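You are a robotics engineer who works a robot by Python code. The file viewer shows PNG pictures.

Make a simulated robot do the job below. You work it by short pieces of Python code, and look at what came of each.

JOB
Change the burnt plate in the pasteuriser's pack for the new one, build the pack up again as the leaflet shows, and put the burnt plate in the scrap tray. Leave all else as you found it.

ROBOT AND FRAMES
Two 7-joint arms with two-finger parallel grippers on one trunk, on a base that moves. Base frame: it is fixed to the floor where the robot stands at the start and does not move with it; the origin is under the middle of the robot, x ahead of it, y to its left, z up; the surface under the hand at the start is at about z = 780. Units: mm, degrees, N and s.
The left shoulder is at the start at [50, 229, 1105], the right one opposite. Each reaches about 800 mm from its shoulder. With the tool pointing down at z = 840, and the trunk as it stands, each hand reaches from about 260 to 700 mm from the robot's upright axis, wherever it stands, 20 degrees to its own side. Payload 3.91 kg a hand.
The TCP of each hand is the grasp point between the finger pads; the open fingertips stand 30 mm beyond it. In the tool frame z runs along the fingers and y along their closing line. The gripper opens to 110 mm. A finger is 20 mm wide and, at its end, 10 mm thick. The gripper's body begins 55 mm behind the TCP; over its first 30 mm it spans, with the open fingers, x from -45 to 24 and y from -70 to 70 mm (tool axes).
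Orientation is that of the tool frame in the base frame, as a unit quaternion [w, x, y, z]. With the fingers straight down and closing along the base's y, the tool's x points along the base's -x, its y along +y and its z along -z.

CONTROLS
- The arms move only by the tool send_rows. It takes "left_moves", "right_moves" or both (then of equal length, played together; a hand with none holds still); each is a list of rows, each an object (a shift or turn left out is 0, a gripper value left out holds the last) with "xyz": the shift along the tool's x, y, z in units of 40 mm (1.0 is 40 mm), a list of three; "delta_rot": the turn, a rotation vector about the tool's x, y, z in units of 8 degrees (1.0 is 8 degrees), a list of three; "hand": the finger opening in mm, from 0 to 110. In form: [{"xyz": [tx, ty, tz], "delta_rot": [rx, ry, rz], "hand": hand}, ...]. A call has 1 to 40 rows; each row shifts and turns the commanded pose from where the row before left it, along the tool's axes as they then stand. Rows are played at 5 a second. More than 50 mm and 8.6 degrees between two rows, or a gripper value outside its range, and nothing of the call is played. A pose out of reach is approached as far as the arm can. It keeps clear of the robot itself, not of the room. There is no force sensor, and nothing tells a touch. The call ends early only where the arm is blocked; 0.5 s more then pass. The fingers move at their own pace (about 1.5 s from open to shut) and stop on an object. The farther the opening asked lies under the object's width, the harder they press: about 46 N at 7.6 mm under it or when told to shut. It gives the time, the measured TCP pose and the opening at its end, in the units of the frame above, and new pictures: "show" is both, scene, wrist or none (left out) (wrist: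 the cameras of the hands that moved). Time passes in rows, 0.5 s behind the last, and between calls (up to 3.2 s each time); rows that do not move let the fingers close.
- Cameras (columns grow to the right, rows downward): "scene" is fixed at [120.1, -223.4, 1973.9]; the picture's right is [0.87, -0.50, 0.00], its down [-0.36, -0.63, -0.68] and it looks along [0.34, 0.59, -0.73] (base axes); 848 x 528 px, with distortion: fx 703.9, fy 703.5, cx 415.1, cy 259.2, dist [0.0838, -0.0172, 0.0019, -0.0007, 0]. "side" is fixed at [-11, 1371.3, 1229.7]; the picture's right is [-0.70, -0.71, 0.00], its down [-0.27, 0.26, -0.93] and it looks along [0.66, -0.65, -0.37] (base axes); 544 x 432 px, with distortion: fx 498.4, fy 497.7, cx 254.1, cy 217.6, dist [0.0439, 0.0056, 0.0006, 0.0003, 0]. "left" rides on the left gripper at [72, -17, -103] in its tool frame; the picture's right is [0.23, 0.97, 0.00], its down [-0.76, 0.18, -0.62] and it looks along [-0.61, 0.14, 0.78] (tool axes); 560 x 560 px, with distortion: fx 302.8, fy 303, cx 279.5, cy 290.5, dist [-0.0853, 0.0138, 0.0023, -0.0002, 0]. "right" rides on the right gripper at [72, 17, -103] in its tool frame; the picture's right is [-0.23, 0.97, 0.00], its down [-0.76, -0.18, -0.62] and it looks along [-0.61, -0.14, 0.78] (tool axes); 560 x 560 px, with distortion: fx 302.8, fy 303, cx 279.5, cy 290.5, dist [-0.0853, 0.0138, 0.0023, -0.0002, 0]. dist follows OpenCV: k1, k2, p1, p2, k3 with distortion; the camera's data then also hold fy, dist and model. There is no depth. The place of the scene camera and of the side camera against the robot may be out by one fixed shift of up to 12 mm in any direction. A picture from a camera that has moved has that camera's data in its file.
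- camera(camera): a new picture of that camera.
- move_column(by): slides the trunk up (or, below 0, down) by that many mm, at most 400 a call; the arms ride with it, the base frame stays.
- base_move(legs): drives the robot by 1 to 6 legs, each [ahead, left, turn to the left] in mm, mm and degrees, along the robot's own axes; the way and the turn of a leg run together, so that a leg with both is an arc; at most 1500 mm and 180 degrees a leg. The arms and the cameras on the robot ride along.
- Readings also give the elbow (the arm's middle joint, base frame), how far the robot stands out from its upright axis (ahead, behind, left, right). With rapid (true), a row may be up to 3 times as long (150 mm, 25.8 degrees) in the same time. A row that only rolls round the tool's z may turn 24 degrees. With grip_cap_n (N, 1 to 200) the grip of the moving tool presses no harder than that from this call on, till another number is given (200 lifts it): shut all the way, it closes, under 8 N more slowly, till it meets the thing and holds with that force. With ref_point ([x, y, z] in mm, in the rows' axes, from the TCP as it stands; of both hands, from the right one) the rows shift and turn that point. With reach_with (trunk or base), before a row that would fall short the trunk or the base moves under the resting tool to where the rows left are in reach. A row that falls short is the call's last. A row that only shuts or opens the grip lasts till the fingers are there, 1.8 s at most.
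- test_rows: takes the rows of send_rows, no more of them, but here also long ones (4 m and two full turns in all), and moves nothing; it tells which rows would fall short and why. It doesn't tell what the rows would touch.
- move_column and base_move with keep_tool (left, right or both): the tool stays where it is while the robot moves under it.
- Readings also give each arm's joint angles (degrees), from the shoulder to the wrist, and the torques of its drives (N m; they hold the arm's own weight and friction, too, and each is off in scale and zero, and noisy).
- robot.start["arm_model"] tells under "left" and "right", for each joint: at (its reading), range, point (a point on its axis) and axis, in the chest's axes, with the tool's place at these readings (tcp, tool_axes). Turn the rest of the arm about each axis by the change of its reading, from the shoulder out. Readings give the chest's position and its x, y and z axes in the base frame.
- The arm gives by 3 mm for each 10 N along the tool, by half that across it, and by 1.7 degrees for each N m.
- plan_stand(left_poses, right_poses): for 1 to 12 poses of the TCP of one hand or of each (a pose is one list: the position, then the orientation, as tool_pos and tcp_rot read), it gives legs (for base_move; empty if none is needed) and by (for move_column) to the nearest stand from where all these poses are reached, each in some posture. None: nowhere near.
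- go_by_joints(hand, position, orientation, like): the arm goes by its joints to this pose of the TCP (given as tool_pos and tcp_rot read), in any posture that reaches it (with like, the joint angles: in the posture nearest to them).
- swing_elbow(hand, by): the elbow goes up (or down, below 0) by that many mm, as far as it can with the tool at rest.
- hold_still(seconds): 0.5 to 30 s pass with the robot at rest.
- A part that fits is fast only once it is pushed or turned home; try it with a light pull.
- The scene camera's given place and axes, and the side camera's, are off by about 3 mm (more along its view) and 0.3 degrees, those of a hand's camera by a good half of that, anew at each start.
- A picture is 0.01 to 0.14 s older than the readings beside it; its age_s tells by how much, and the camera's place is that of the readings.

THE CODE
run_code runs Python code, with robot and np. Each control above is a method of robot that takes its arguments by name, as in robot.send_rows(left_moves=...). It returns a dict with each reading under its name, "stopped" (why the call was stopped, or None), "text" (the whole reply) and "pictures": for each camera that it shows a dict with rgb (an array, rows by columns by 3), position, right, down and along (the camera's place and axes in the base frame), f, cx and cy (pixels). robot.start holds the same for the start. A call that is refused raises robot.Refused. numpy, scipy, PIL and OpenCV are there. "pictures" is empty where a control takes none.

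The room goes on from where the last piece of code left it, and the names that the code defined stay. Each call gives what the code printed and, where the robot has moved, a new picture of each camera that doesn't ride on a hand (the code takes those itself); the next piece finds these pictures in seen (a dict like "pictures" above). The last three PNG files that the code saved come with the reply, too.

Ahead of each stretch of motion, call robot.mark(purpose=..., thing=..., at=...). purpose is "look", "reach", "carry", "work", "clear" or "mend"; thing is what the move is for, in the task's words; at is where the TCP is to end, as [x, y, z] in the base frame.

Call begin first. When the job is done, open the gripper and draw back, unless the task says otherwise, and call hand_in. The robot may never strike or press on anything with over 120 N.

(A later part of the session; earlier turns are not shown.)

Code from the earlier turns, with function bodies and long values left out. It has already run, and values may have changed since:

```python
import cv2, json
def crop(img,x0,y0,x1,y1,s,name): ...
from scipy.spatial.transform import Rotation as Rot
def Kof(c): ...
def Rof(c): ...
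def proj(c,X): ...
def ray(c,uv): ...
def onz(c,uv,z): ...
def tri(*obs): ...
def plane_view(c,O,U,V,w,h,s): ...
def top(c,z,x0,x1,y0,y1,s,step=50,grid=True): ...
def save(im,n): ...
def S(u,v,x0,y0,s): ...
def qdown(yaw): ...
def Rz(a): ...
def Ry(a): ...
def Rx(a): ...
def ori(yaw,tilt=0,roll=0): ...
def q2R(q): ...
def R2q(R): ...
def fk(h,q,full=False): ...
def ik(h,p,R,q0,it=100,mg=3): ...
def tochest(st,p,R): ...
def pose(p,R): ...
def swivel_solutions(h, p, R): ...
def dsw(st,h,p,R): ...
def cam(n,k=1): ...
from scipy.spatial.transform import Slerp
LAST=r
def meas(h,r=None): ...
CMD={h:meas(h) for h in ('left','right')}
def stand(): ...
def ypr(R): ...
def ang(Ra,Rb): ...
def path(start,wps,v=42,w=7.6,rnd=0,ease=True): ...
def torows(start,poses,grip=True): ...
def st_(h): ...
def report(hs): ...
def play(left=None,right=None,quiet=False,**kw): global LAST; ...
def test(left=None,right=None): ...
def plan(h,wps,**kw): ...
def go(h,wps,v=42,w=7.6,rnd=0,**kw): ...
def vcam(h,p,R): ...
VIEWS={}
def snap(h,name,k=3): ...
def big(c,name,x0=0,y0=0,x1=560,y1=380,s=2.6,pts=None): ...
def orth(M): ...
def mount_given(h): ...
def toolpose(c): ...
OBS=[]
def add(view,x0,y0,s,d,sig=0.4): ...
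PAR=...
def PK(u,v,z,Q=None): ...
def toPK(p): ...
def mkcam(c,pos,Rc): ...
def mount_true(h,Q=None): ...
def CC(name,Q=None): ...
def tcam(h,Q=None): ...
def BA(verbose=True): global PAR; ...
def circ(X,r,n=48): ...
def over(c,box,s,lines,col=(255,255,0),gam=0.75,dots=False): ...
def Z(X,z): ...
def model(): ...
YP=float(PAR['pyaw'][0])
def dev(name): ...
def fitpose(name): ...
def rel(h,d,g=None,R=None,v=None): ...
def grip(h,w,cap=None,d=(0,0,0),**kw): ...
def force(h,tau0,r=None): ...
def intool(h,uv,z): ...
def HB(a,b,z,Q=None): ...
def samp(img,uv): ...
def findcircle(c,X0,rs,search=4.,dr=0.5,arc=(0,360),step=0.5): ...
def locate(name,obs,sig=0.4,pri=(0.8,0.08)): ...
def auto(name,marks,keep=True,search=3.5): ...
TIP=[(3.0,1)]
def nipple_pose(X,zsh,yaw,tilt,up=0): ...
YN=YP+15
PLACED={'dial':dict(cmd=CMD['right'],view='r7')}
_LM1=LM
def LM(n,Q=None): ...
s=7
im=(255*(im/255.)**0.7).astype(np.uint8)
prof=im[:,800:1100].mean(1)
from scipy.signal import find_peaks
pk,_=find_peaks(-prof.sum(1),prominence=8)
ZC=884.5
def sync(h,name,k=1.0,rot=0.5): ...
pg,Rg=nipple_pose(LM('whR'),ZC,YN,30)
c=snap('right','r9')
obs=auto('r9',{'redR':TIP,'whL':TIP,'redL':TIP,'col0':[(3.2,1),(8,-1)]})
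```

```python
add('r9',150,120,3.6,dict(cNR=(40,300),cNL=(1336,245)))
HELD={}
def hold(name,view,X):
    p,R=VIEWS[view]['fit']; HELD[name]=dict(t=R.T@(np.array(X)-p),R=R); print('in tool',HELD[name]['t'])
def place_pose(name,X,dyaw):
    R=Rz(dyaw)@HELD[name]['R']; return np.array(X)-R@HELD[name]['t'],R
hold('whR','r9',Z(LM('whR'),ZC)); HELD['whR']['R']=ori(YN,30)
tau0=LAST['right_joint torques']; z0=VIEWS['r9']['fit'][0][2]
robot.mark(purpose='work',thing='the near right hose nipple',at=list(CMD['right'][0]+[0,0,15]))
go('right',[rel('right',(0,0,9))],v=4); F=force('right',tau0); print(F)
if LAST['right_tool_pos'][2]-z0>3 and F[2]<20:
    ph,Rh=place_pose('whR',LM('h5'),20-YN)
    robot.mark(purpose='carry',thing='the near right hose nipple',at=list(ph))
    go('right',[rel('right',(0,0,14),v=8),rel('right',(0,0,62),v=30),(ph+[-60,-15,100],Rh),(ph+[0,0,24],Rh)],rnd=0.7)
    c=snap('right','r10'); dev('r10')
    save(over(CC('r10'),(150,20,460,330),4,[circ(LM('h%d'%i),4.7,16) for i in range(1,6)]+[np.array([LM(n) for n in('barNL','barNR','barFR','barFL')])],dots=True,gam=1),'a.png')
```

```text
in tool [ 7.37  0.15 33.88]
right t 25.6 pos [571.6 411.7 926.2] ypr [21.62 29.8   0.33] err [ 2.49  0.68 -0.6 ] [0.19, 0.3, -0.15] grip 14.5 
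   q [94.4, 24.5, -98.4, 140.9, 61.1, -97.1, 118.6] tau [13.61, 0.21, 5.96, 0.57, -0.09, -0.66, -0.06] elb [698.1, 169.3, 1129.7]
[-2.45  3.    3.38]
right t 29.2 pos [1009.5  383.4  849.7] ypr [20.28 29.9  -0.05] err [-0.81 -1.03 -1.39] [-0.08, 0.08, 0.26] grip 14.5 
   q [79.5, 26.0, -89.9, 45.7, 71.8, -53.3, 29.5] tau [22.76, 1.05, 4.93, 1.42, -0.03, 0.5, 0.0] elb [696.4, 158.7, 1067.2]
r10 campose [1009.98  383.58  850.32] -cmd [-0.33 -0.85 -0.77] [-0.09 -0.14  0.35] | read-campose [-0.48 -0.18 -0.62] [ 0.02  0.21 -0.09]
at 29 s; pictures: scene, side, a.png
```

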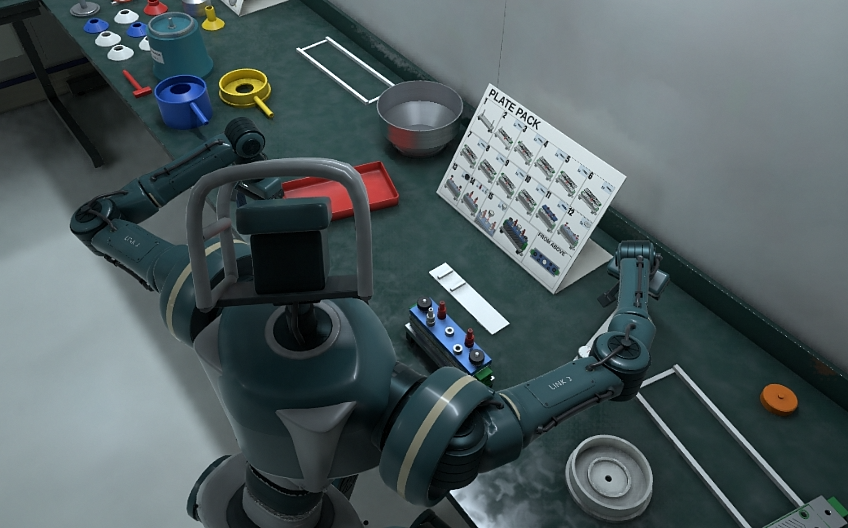

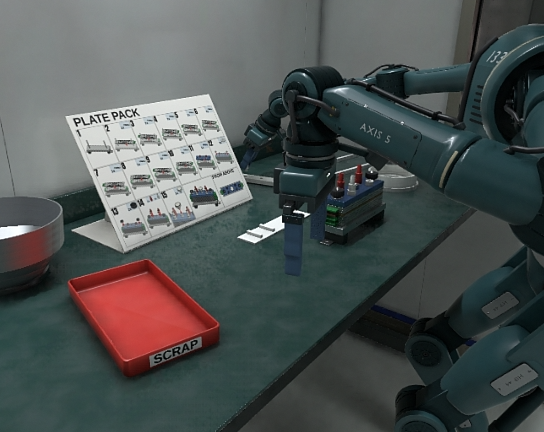

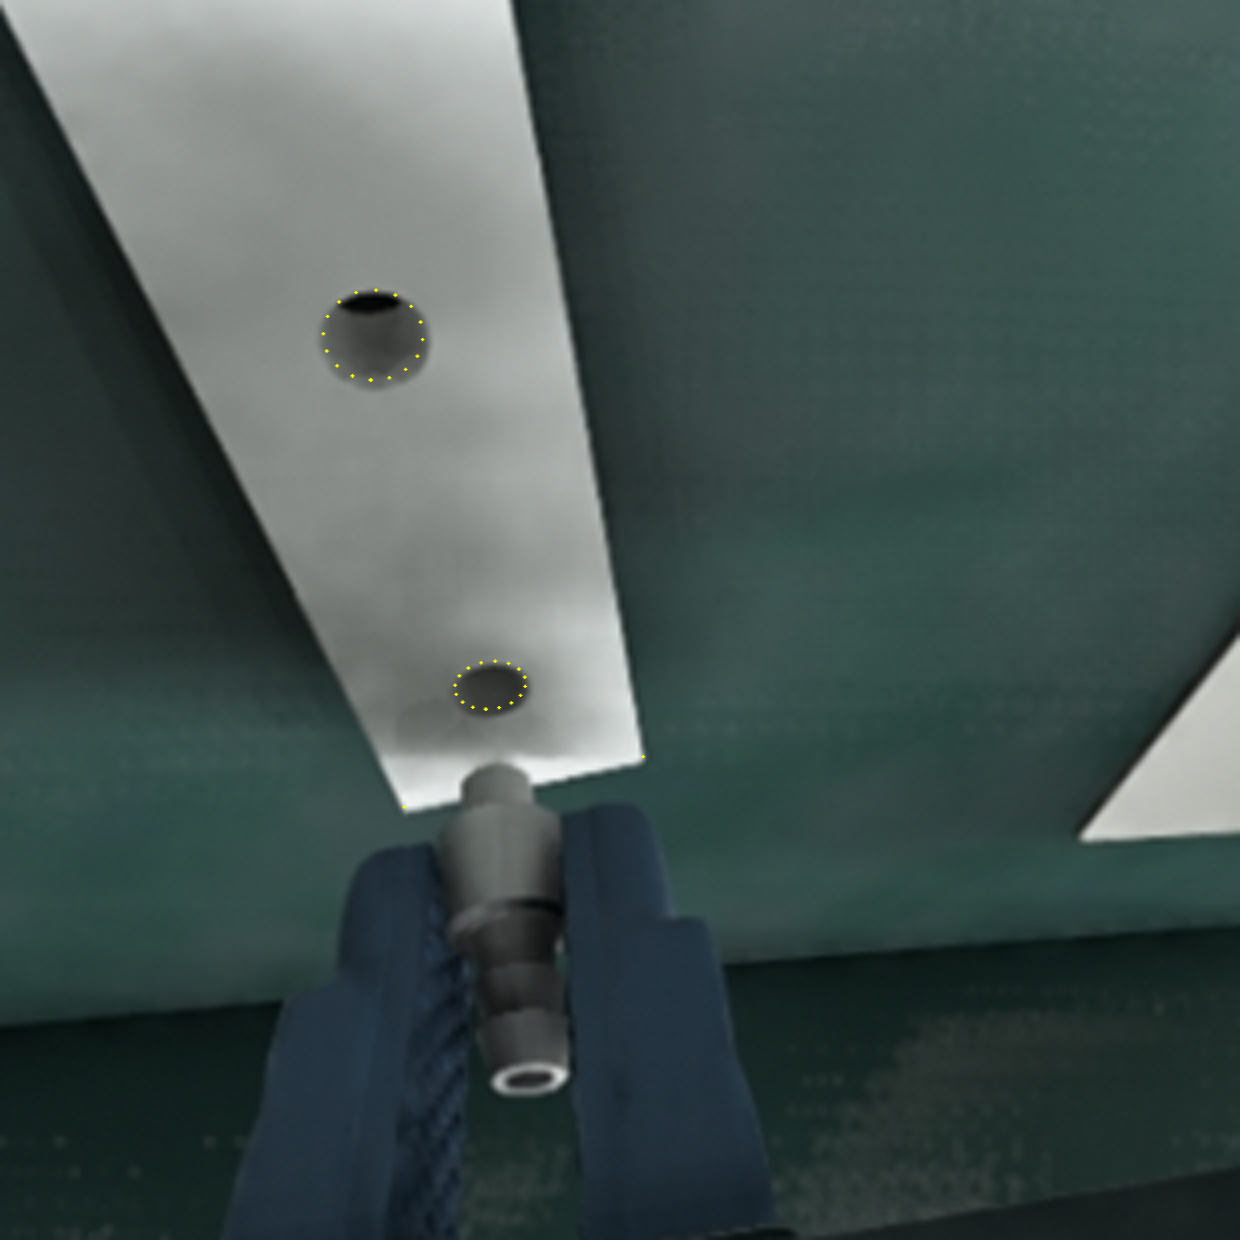

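```python
HOLE=[(5.1,1)]
add('r10',150,20,4,dict(barFR=(404,813),barFL=(644,763)))
obs=auto('r10',{'h4':HOLE,'h5':HOLE})
MG={h:mount_given(h) for h in('left','right')}; BA(False); print({k:PAR[k] for k in('hx','hy','hyaw','hp','hz','px','py','cz','colz','right')})
def loc(name): return locate(name,[(LM(o[1]),o[2]) for o in OBS if o[0]==name])
loc('r9'); hold('whR','r9',Z(LM('whR'),ZC)); HELD['whR']['R']=ori(YN,30)
loc('r10'); sync('right','r10')
ph,Rh=place_pose('whR',LM('h5'),20-YN)
tau0=LAST['right_joint torques']
go('right',[(ph+[0,0,13],Rh),(ph+[0,0,-0.3],Rh,None,4)],v=8)
print('F',force('right',tau0))
c=snap('right','r11'); auto('r11',{'h4':HOLE}); p,R=loc('r11'); print('shoulder at',p+R@HELD['whR']['t']-LM('h5'))
save(over(c['cc'],(190,120,400,330),4,[],gam=1),'a.png')
```

```text
h4 [0.6 0.2 0. ] 2.26
  h5 [1.1 0.3 0. ] 1.92
{'hx': array([824.1]), 'hy': array([316.7]), 'hyaw': array([20.03]), 'hp': array([52.09]), 'hz': array([794.51]), 'px': array([588.48]), 'py': array([458.6]), 'cz': array([874.31]), 'colz': array([884.77]), 'right': array([ 0.3 ,  0.81,  0.47, -0.03, -0.13,  0.07])}
r9 tool [569.82 410.97 917.52] [21.63 29.92  0.27] shift [-0.72 -0.62  1.17] -cmd [ 0.71 -0.05 -0.28] res px [0.0, 0.1, -0.2, 0.1, 0.5, -0.1, -0.3, 0.2, -0.1, -0.3, 0.1, 0.1]
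in tool [ 7.18  0.2  33.97]
r10 tool [1010.    383.5   849.43] [20.44 30.06 -0.14] shift [ 0.27  0.01 -0.54] -cmd [-0.32 -0.93 -1.67] res px [0.1, -0.2, 0.0, -0.2, -0.1, 0.1, -0.0, 0.1]
right t 30.6 pos [1011.1  385.7  827.3] ypr [19.67 29.88 -0.  ] err [1.31 1.51 0.08] [-0.04, 0.11, -0.34] grip 14.5 
   q [77.2, 23.9, -89.6, 42.0, 71.3, -51.1, 29.0] tau [22.16, 0.57, 5.91, 0.89, -0.04, 0.63, -0.01] elb [690.5, 171.3, 1054.5]
F [ 3.46  1.91 -2.19]
  h4 [ 3.  -1.4  0. ] 1.76
r11 tool [1010.45  385.22  826.72] [19.76 29.87 -0.12] shift [-1.23  0.51 -0.95] -cmd [ 0.66  1.03 -0.5 ] res px [0.0, -0.1]
shoulder at [ 0.63  0.9  -0.82]
at 31 s; pictures: scene, side, a.png
```

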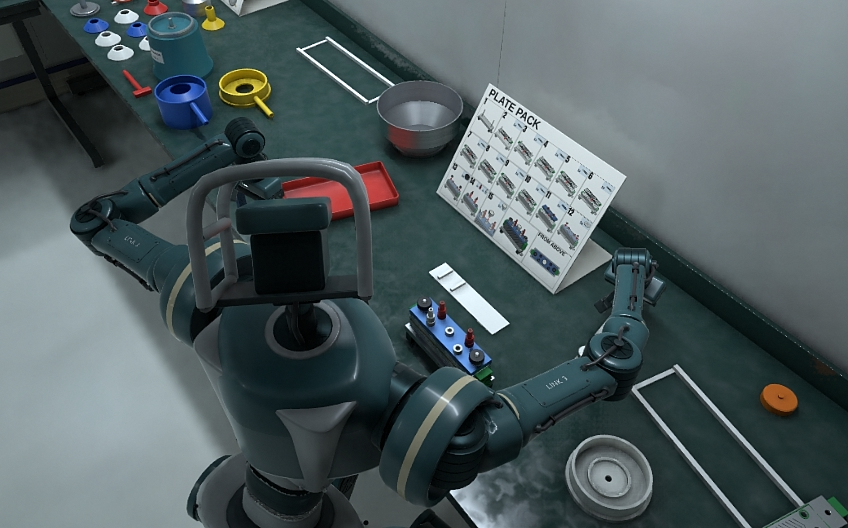

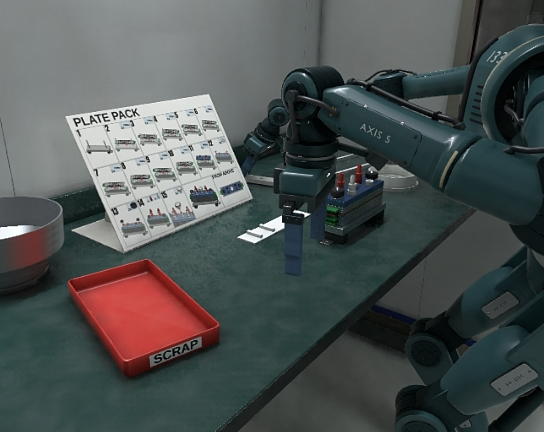

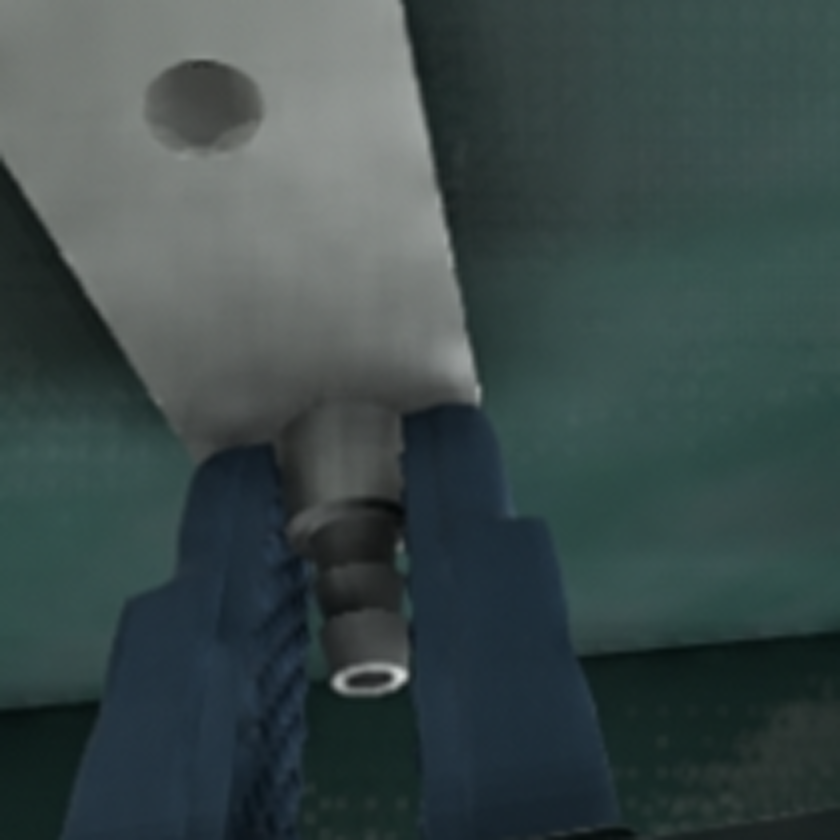

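```python
def path(start,wps,v=42,w=7.6,rnd=0,ease=True,settle=0):
    pts=[(np.array(start[0],float),start[1],start[2])]; cost=[0.]
    for wp in wps:
        p=np.array(wp[0],float); R=wp[1] if wp[1] is not None else pts[-1][1]
        g=wp[2] if len(wp)>2 and wp[2] is not None else pts[-1][2]
        vv=wp[3] if len(wp)>3 else v
        dR=np.degrees(Rot.from_matrix(pts[-1][1].T@R).as_rotvec())
        c=max(np.linalg.norm(p-pts[-1][0])/vv,np.linalg.norm(dR)/w,1e-3)
        pts.append((p,R,g)); cost.append(cost[-1]+c)
    cost=np.array(cost); sl=Slerp(cost,Rot.from_matrix([a[1] for a in pts])); Pp=np.array([a[0] for a in pts]); G=np.array([a[2] for a in pts],float)
    T=cost[-1]
    if ease and T>5:
        n=int(np.ceil(T+1.5)); wt=np.ones(n); wt[0]=0.5; wt[-2]=0.7; wt[-1]=0.3
    elif ease and T>1.5:
        n=int(np.ceil(T+1.0)); wt=np.ones(n); wt[0]=wt[-1]=0.5
    else:
        n=max(1,int(np.ceil(T-1e-6))); wt=np.ones(n)
    s=np.cumsum(wt)/wt.sum()*T; s[-1]=T
    at=lambda t:np.array([np.interp(t,cost,Pp[:,i]) for i in range(3)])
    out=[]
    for t in s:
        t=min(t,T); k=min(rnd,t,T-t)
        p=np.mean([at(t+d) for d in np.linspace(-k,k,9)],0) if k>0 else at(t)
        out.append((p,sl(t).as_matrix(),float(np.interp(t,cost,G))))
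    return out+[out[-1]]*settle
def go(h,wps,v=42,w=7.6,rnd=0,settle=0,**kw): return play(**{h:plan(h,wps,v=v,w=w,rnd=rnd,settle=settle)},**kw)
NAME={'whR':'the near right hose nipple','whL':'the near left hose nipple','redR':'the right red hose nipple','redL':'the left red hose nipple'}
NY={'whR':(YP+15,30,5),'whL':(YP+25,15,4),'redL':(YP+80,0,3),'redR':(YP+45,0,2)}
def leave_to(n,prev):
    PLACED[prev]=dict(cmd=CMD['right'],fit=VIEWS[list(VIEWS)[-1]].get('fit'))
    robot.mark(purpose='clear',thing=NAME[prev],at=list(CMD['right'][0]))
    grip('right',25,quiet=True)
    yaw,tilt,hole=NY[n]; pg,Rg=nipple_pose(LM(n),ZC,yaw,tilt,up=45)
    robot.mark(purpose='reach',thing=NAME[n],at=list(pg-[0,0,45]))
    go('right',[rel('right',(0,0,48),v=30),(Z(CMD['right'][0],935)+[-70,0,0],None),(pg+[35,-10,18],Rg,23),(pg,Rg,23)],rnd=0.8,settle=1)
sync('right','r11',0.5)
leave_to('whL','whR')
c=snap('right','r12')
COL=[(4.3,1),(8.3,-1)]
auto('r12',{'whL':TIP,'redR':TIP,'redL':TIP,'col0':[(3.2,1),(8,-1)],'colwhR':COL}); loc('r12')
save(over(c['cc'],(60,40,460,350),3.6,model(),dots=True),'a.png')
```

```text
right t 34.6 pos [569.3 496.4 964.3] ypr [31.55 15.04  0.41] err [4.53 0.81 0.9 ] [0.36, 0.17, -0.28] grip 23.2 
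   q [94.3, 15.6, -86.8, 118.5, 80.6, -92.8, 94.8] tau [15.46, 0.32, 7.46, 0.16, -0.01, -0.14, -0.14] elb [692.1, 220.2, 1136.4]
  whL [-1.4  0.1  0. ] 2.75
  redR [-1.1 -0.8  0. ] 1.76
  redL [-0.6  0.1  0. ] 1.94
  col0 [-1.2  0.1  0. ] 3.2
  colwhR [-1.6 -0.7  0. ] 4.29
r12 tool [568.67 496.15 964.08] [31.65 15.04  0.35] shift [ 0.77  0.03 -0.72] -cmd [3.91 0.56 0.68] res px [-0.1, 0.2, 0.2, 0.2, 0.2, -0.4, -0.6, -0.3, 0.2, 0.3]
at 35 s; pictures: scene, side, a.png
```

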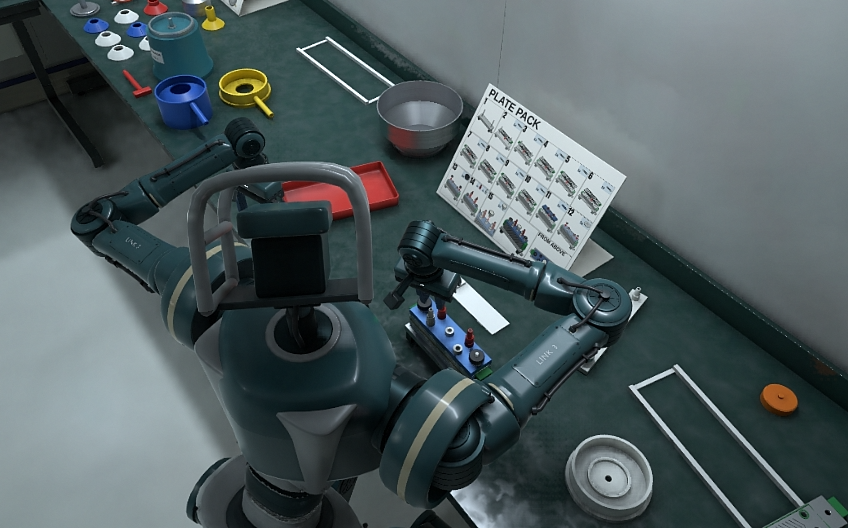

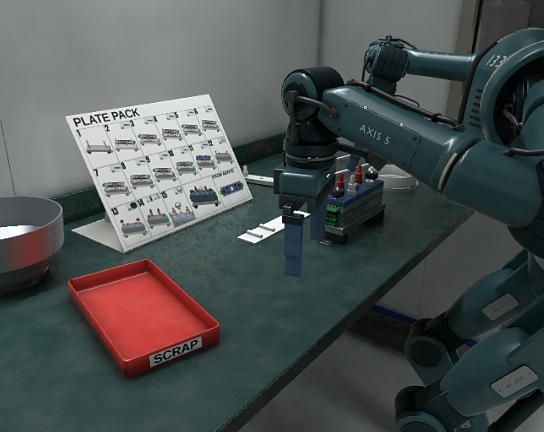

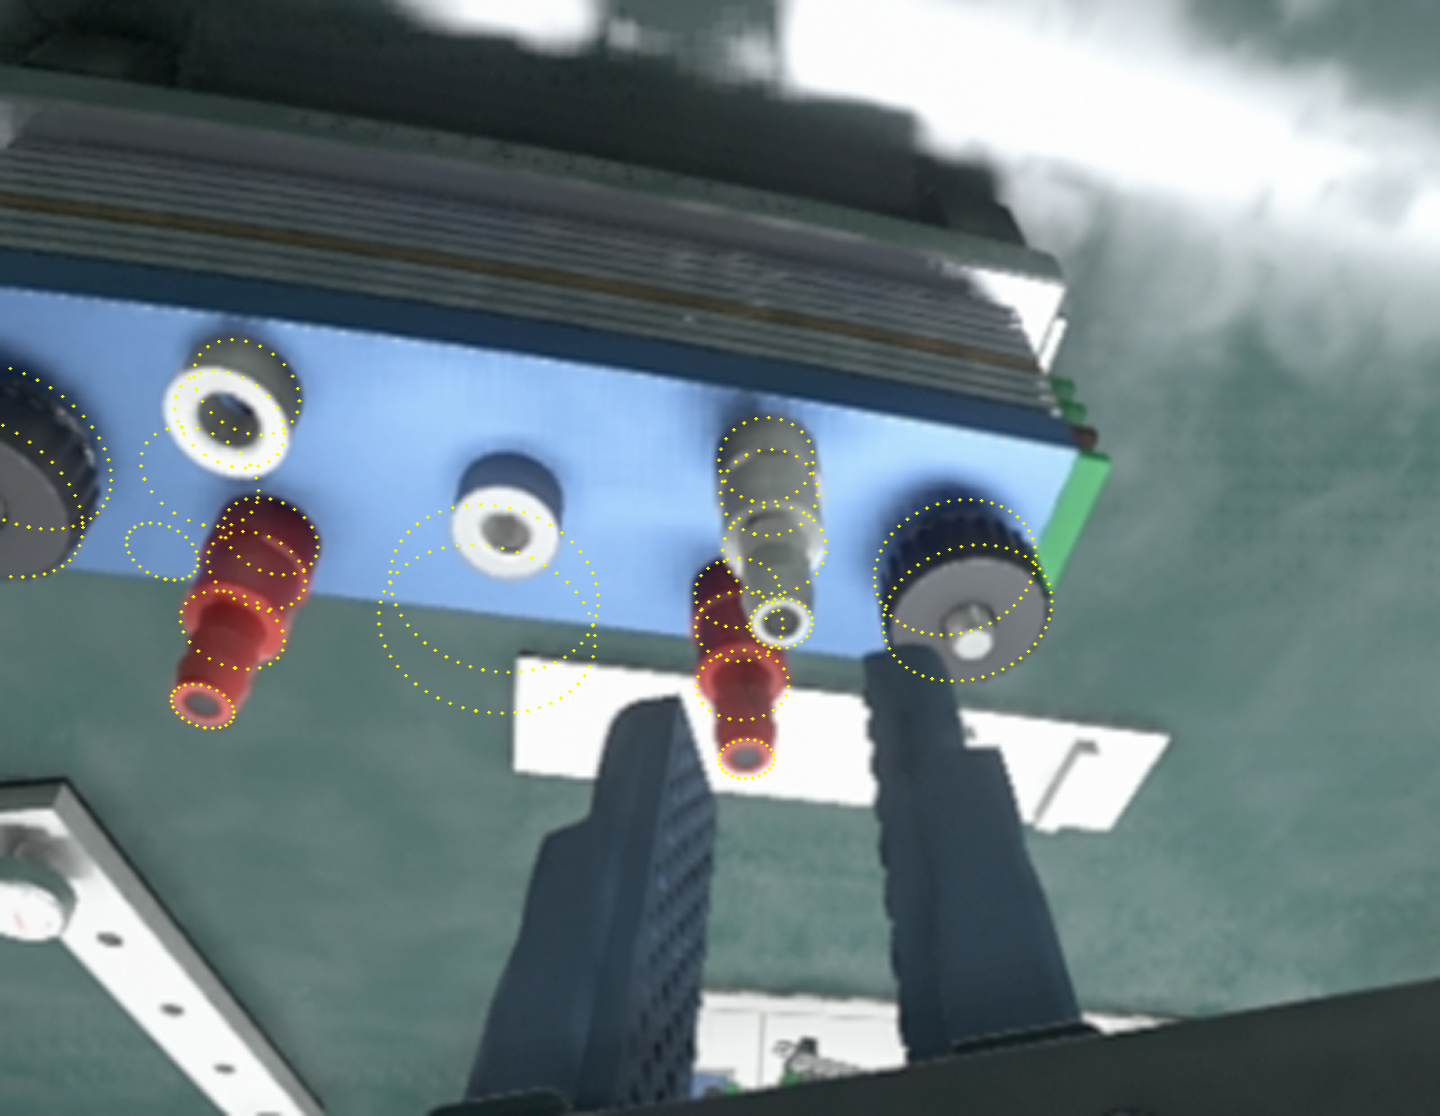

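```python
LAST=robot.hold_still(seconds=0.5); report(['right'])
c=snap('right','r13')
auto('r13',{'whL':TIP,'redR':TIP,'redL':TIP,'col0':[(3.2,1),(8,-1)],'colwhR':COL}); loc('r13')
```

```text
right t 35.1 pos [569.3 496.3 964.8] ypr [31.54 15.07  0.52] err [4.53 0.71 1.4 ] [0.47, 0.2, -0.27] grip 23.2 
   q [94.3, 15.7, -86.7, 118.5, 80.7, -92.8, 94.7] tau [14.55, -0.24, 6.94, -0.14, -0.01, -0.07, 0.03] elb [692.1, 220.2, 1136.4]
  whL [-1.4  0.1  0. ] 2.79
  redR [-1.2 -0.8  0. ] 1.76
  redL [-0.7  0.1  0. ] 1.89
  col0 [-1.6 -0.2  0. ] 4.07
  colwhR [-1.6 -0.7  0. ] 4.49
r13 tool [568.79 496.15 964.6 ] [31.62 15.05  0.42] shift [ 0.86  0.1  -0.7 ] -cmd [4.03 0.56 1.2 ] res px [-0.1, 0.0, 0.1, 0.2, 0.1, -0.5, -0.3, 0.1, 0.1, 0.1]
at 35 s; pictures: scene, side
```

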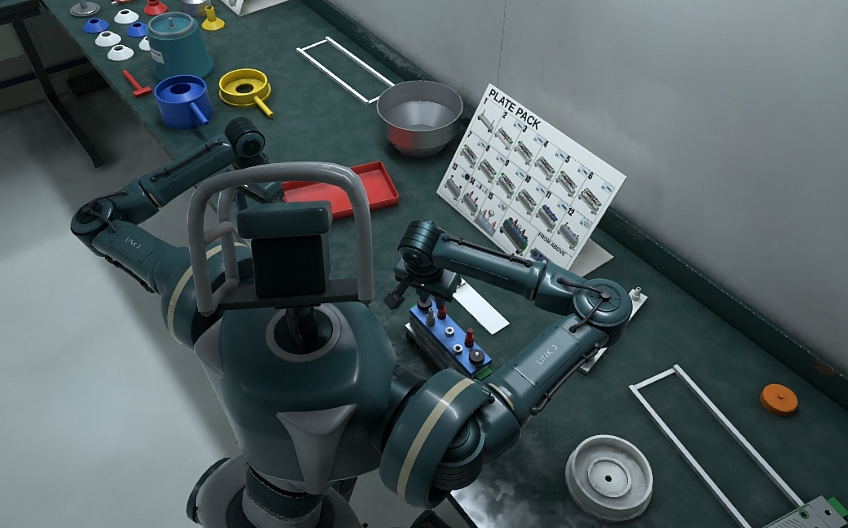

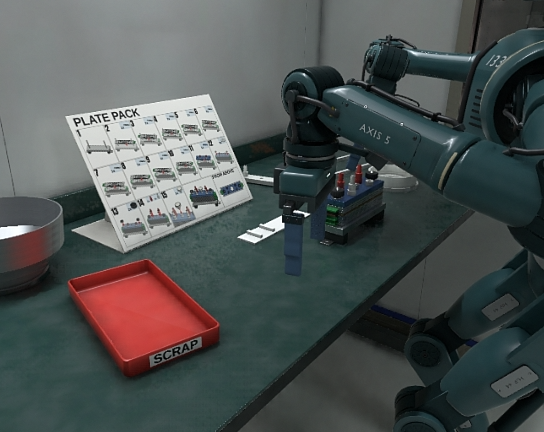

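```python
NV=[13]
def shot(h,marks=None,search=3.5,keep=True):
    NV[0]+=1; n=h[0]+str(NV[0]); snap(h,n)
    if marks: 
        obs=auto(n,marks,keep=keep,search=search); locate(n,obs)
    return n
C0=[(3.2,1),(8,-1)]
def take_nipple(n,view,marks):
    sync('right',view)
    yaw,tilt,hole=NY[n]; pg,Rg=nipple_pose(LM(n),ZC,yaw,tilt)
    go('right',[(pg+[0,0,34],Rg),(pg,Rg)],v=14,quiet=True)
    grip('right',0,200)
    v=shot('right',marks); hold(n,v,Z(LM(n),ZC)); print('target',pg,'got',VIEWS[v]['fit'][0])
    HELD[n]['R']=Rg; HELD[n]['view']=v
    assert 13<LAST['right_grip_width']<16.5
    ph,Rh=place_pose(n,LM('h%d'%hole),20-yaw)
    robot.mark(purpose='carry',thing=NAME[n],at=list(ph))
    go('right',[rel('right',(0,0,18),v=6),rel('right',(0,0,62),v=30),(ph+[-45,-5,100],Rh),(ph+[0,0,24],Rh)],rnd=0.7)
    return v
v1=take_nipple('whL','r13',{'redR':TIP,'col0':C0,'colwhR':COL})
v2=shot('right',{'h3':HOLE,'h4':HOLE})
save(over(VIEWS[v1]['cc'],(100,100,460,350),3,model(),dots=True),'a.png')
save(over(VIEWS[v2]['cc'],(150,20,460,330),3,[circ(LM('h%d'%i),5.1,16) for i in range(1,6)]+[np.array([LM(n) for n in('barNL','barNR','barFR','barFL')])],dots=True,gam=1),'b.png')
```

```text
right t 37.5 pos [564.  495.8 918.9] ypr [32.08 15.06 -0.03] err [-0.77  0.21  0.5 ] [0.01, -0.06, 0.14] grip 14.3 
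   q [89.8, 14.9, -91.8, 119.4, 73.9, -90.2, 96.5] tau [13.89, -0.46, 7.4, 1.16, 0.1, 0.72, -0.12] elb [694.5, 222.4, 1110.2]
  redR [ 2.2 -1.3  0. ] 1.7
  col0 [1.9 0.2 0. ] 2.87
  colwhR [ 1.6 -1.1  0. ] 4.22
r14 tool [564.02 495.1  918.41] [32.07 15.13 -0.1 ] shift [-0.01 -0.15 -1.04] -cmd [-0.75 -0.5   0.01] res px [0.4, 0.5, -1.1, -0.5, 0.2, -0.1]
in tool [ 2.58  0.07 34.43]
target [564.77 495.59 918.4 ] got [564.02 495.1  918.41]
right t 41.5 pos [963.  371.1 853.3] ypr [20.21 14.95  0.02] err [-1.89  3.15  0.86] [0.0, 0.06, 0.22] grip 14.3 
   q [80.8, 27.7, -87.3, 50.0, 77.9, -70.1, 27.7] tau [21.46, 0.83, 5.97, 1.57, 0.02, 0.41, -0.03] elb [696.2, 152.2, 1071.8]
  h3 [-0.1 -0.1  0. ] 2.89
  h4 [0.1 0.1 0. ] 1.7
r15 tool [961.75 370.15 851.99] [20.29 14.97 -0.02] shift [-0.54 -0.45 -0.76] -cmd [-3.15  2.2  -0.44] res px [0.1, 0.0, -0.2, -0.2]
at 41 s; pictures: scene, side, a.png, b.png
```

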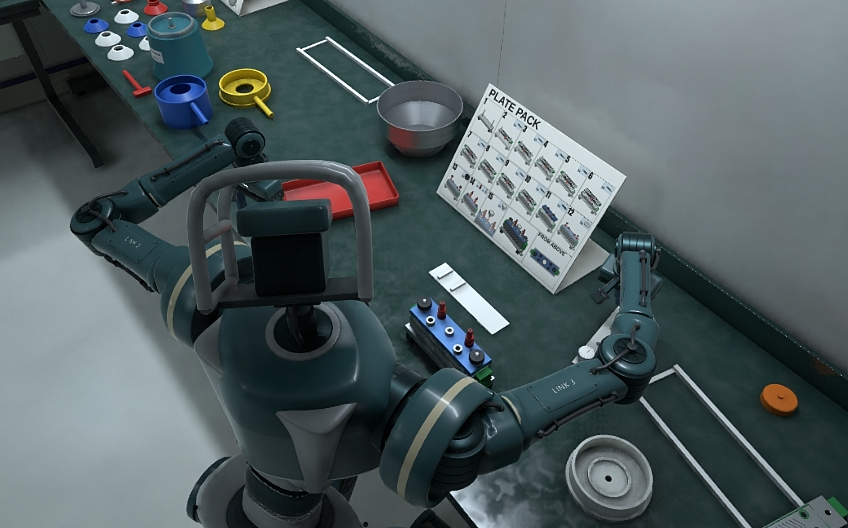

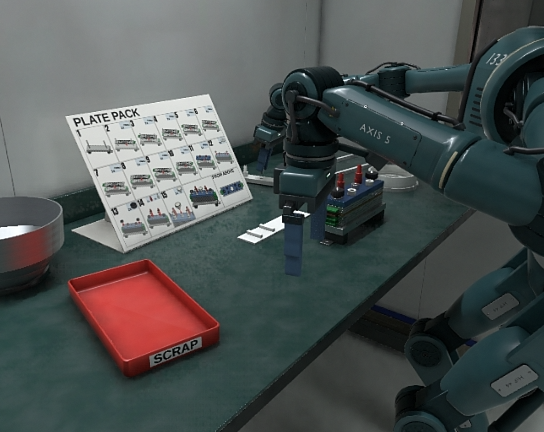

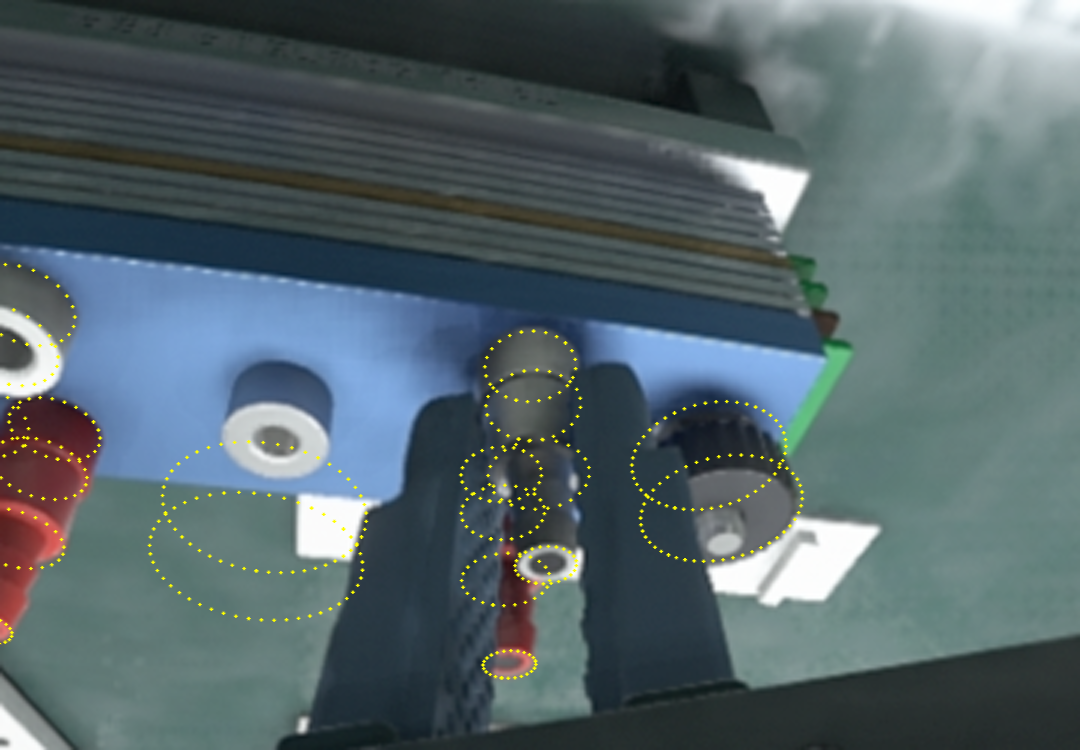

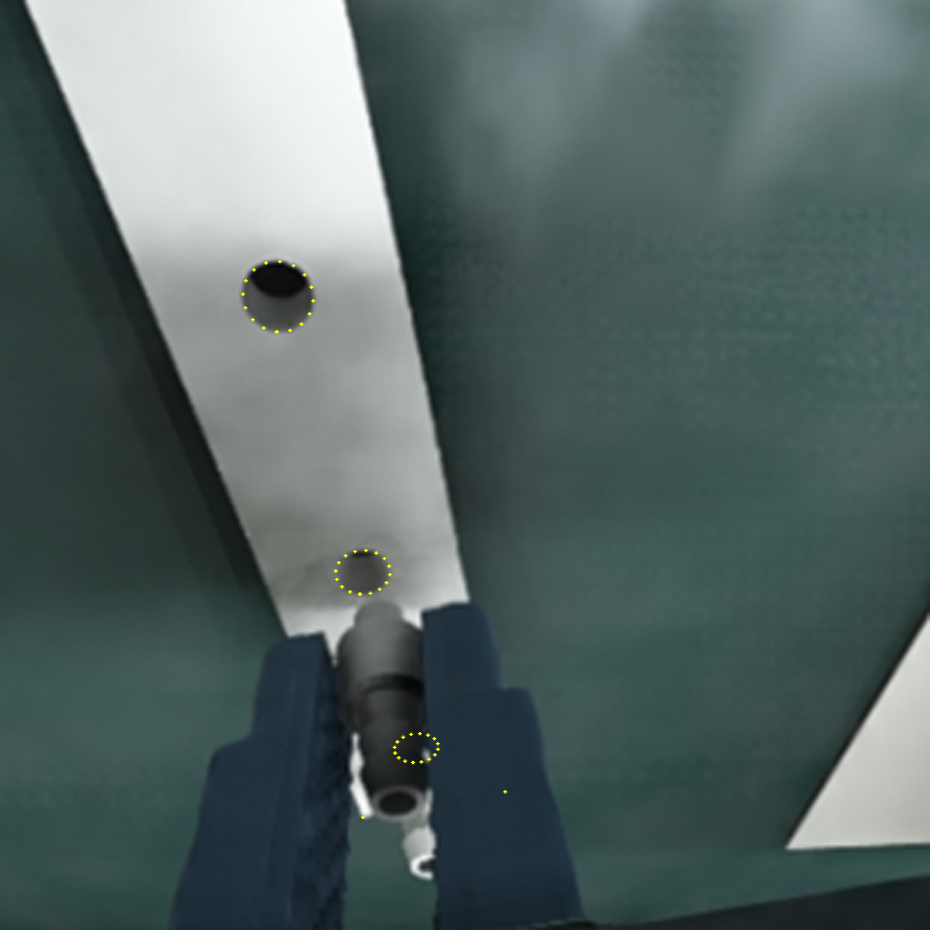

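```python
def park_nipple(n,view):
    sync('right',view); yaw,tilt,hole=NY[n]
    ph,Rh=place_pose(n,LM('h%d'%hole),20-yaw)
    tau0=LAST['right_joint torques']
    go('right',[(ph+[0,0,13],Rh),(ph+[0,0,0.2],Rh,None,4)],v=8)
    F=force('right',tau0); v=shot('right'); p,R=toolpose(VIEWS[v]); p=(p+VIEWS[v]['tcp'][0])/2
    e=p+R@HELD[n]['t']-LM('h%d'%hole); print('F',F,'shoulder off',e)
    save(over(VIEWS[v],(190,120,400,330),3,[],gam=1),'c.png')
    return abs(e[2])<2.2 and F[2]>-9
ok=park_nipple('whL',v2)
if ok:
    leave_to('redL','whL')
    v=shot('right',{'redL':TIP,'redR':TIP,'col0':C0,'colwhR':COL,'colwhL':COL})
    save(over(VIEWS[v]['cc'],(100,0,460,350),3,model(),dots=True),'a.png')
```

```text
right t 42.8 pos [966. 366. 837.] ypr [20.09 15.3   0.09] err [ 1.11 -1.95  8.36] [0.19, -0.26, 0.11] grip 14.3 
   q [79.0, 27.1, -86.9, 47.7, 77.4, -68.3, 26.3] tau [11.82, -0.11, 2.89, 0.55, 0.15, 0.54, -0.06] elb [693.2, 153.1, 1061.4]
F [  5.54   3.28 -18.33] shoulder off [ 0.93 -2.46  8.28]
at 43 s; pictures: scene, side, c.png
```

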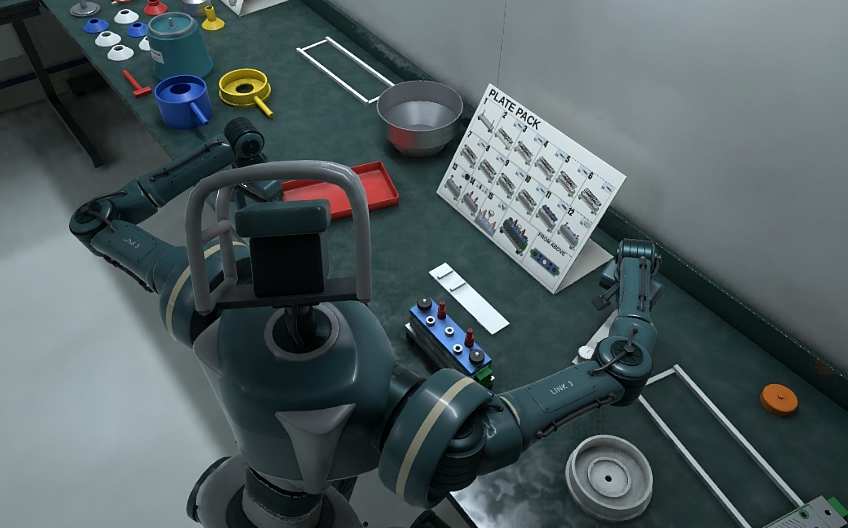

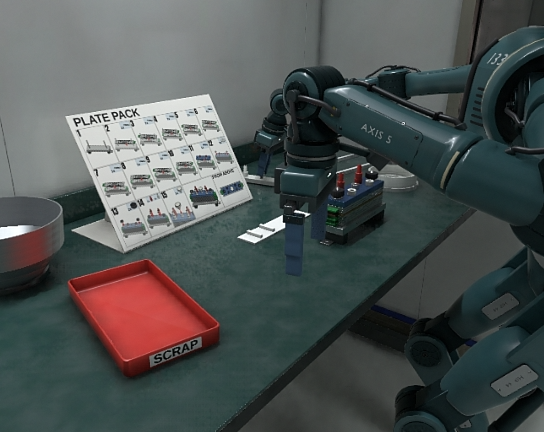

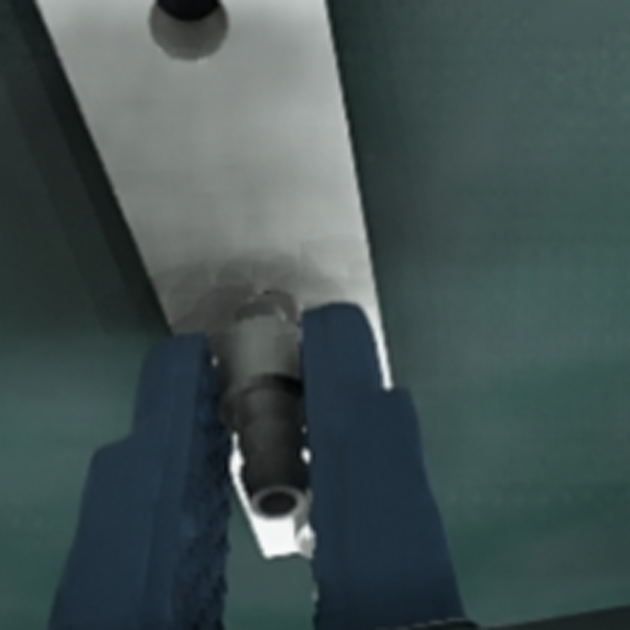

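```python
n='whL'; v='r%d'%NV[0]
obs=auto(v,{'h3':HOLE}); p,R=locate(v,obs); e=p+R@HELD[n]['t']-LM('h4'); print('off',e)
robot.mark(purpose='mend',thing=NAME[n],at=list(p-e))
go('right',[rel('right',(0,0,10.5)),rel('right',(-e[0],-e[1],11.5),v=3)],v=8,settle=1)
v=shot('right',{'h3':HOLE}); p,R=VIEWS[v]['fit']; e=p+R@HELD[n]['t']-LM('h4'); print('off',e)
def nipple_lines(n,view):
    p,R=VIEWS[view]['fit']; X=p+R@HELD[n]['t']; Rr=R@HELD[n]['R'].T
    return [X+(circ([0,0,z],r,24))@Rr.T for z,r in[(-9,4.3),(0,8),(16,8),(33.6,4.5)]]
save(over(VIEWS[v]['cc'],(230,170,340,310),8,nipple_lines(n,v)+[circ(LM('h4'),5.1,24)],dots=True,gam=.6),'a.png')
```

```text
h3 [ 0.2 -1.1  0. ] 2.83
r16 tool [965.05 365.8  836.44] [20.25 15.38  0.05] shift [-0.58  0.44 -0.24] -cmd [ 0.16 -2.16  7.81] res px [0.0, -0.1]
off [ 0.35 -2.03  8.05]
right t 43.9 pos [964.3 368.6 841.3] ypr [20.2  14.97  0.14] err [-0.24 -1.38  1.16] [0.11, 0.08, 0.23] grip 14.3 
   q [79.5, 27.3, -86.6, 48.6, 77.3, -69.2, 26.8] tau [22.62, 1.28, 5.75, 1.03, 0.12, 0.17, -0.06] elb [696.1, 157.4, 1063.9]
  h3 [0.4 0.8 0. ] 2.84
r17 tool [963.78 368.1  840.94] [20.17 14.98  0.09] shift [-0.44 -0.63 -0.2 ] -cmd [-0.76 -1.88  0.8 ] res px [-0.1, -0.0]
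off [-1.15  0.21 12.5 ]
at 44 s; pictures: scene, side, a.png
```

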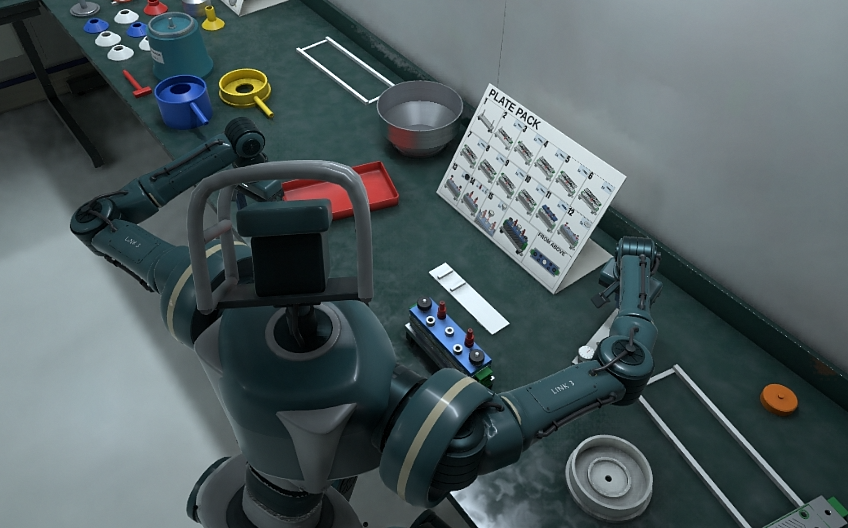

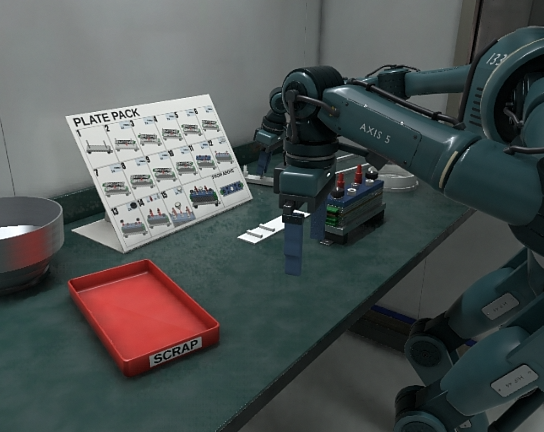

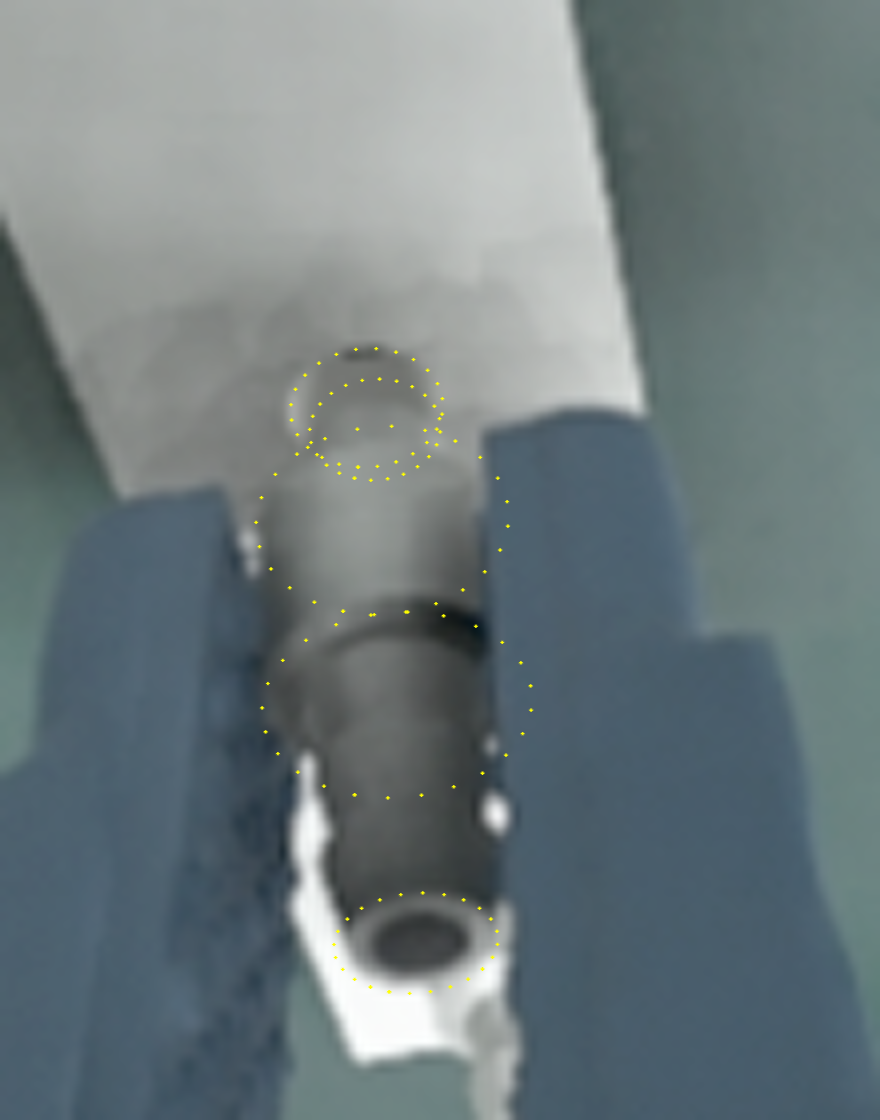

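```python
def insert(n,view,X,depth_extra=0.3,h='right'):
    p,R=VIEWS[view]['fit']; e=p+R@HELD[n]['t']-np.array(X); print('off',e)
    tau0=LAST[h+'_joint torques']
    go(h,[rel(h,(-e[0],-e[1],-1.0),v=2.5),rel(h,(-e[0],-e[1],-e[2]-depth_extra),v=4)])
    F=force(h,tau0); v=shot(h); p,R=toolpose(VIEWS[v]); p=(p+VIEWS[v]['tcp'][0])/2
    e=p+R@HELD[n]['t']-np.array(X); print('F',F,'shoulder off',e)
    save(over(VIEWS[v],(190,120,400,330),3,[],gam=.8),'c.png')
    return e,F
robot.mark(purpose='carry',thing=NAME['whL'],at=list(place_pose('whL',LM('h4'),20-NY['whL'][0])[0]))
e,F=insert('whL',v,LM('h4'))
if abs(e[2])<2.2 and F[2]>-9:
    leave_to('redL','whL')
    v=shot('right',{'redL':TIP,'redR':TIP,'col0':C0,'colwhR':COL,'colwhL':COL})
    save(over(VIEWS[v]['cc'],(100,0,460,350),3,model(),dots=True),'a.png')
```

```text
off [-1.15  0.21 12.5 ]
right t 45.2 pos [967.2 369.2 827.4] ypr [20.3  14.98  0.24] err [ 1.51 -0.57  0.07] [0.21, 0.09, 0.36] grip 14.3 
   q [78.1, 26.1, -86.4, 46.1, 77.2, -67.8, 25.6] tau [19.04, 0.86, 4.56, 0.45, -0.12, 0.81, -0.08] elb [693.8, 158.5, 1058.3]
F [ 5.36  2.63 -8.56] shoulder off [ 1.77  1.41 -0.17]
right t 49.5 pos [598.3 500.5 963.3] ypr [86.92 -0.    0.16] err [ 1.   -1.44  0.8 ] [0.0, 0.16, -0.02] grip 22.8 
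   q [93.0, 16.1, -85.5, 104.0, 94.2, -94.3, 25.1] tau [16.55, 0.29, 7.68, 0.27, 0.24, -0.08, -0.05] elb [692.6, 216.5, 1127.8]
  redL [-0.3  1.   0. ] 1.71
  redR [-0.4  0.5  0. ] 1.87
  col0 [-0.3  0.5  0. ] 4.11
  colwhR [-0.9  1.   0. ] 3.69
  colwhL [-0.5  0.3  0. ] 3.06
r19 tool [598.66 500.05 963.19] [86.99  0.03  0.14] shift [ 0.39 -0.53 -0.12] -cmd [ 1.35 -1.89  0.69] res px [0.0, -0.6, 0.2, 0.2, 0.3, 0.2, -1.1, -0.6, 0.0, 0.6]
at 50 s; pictures: scene, side, c.png, a.png
```

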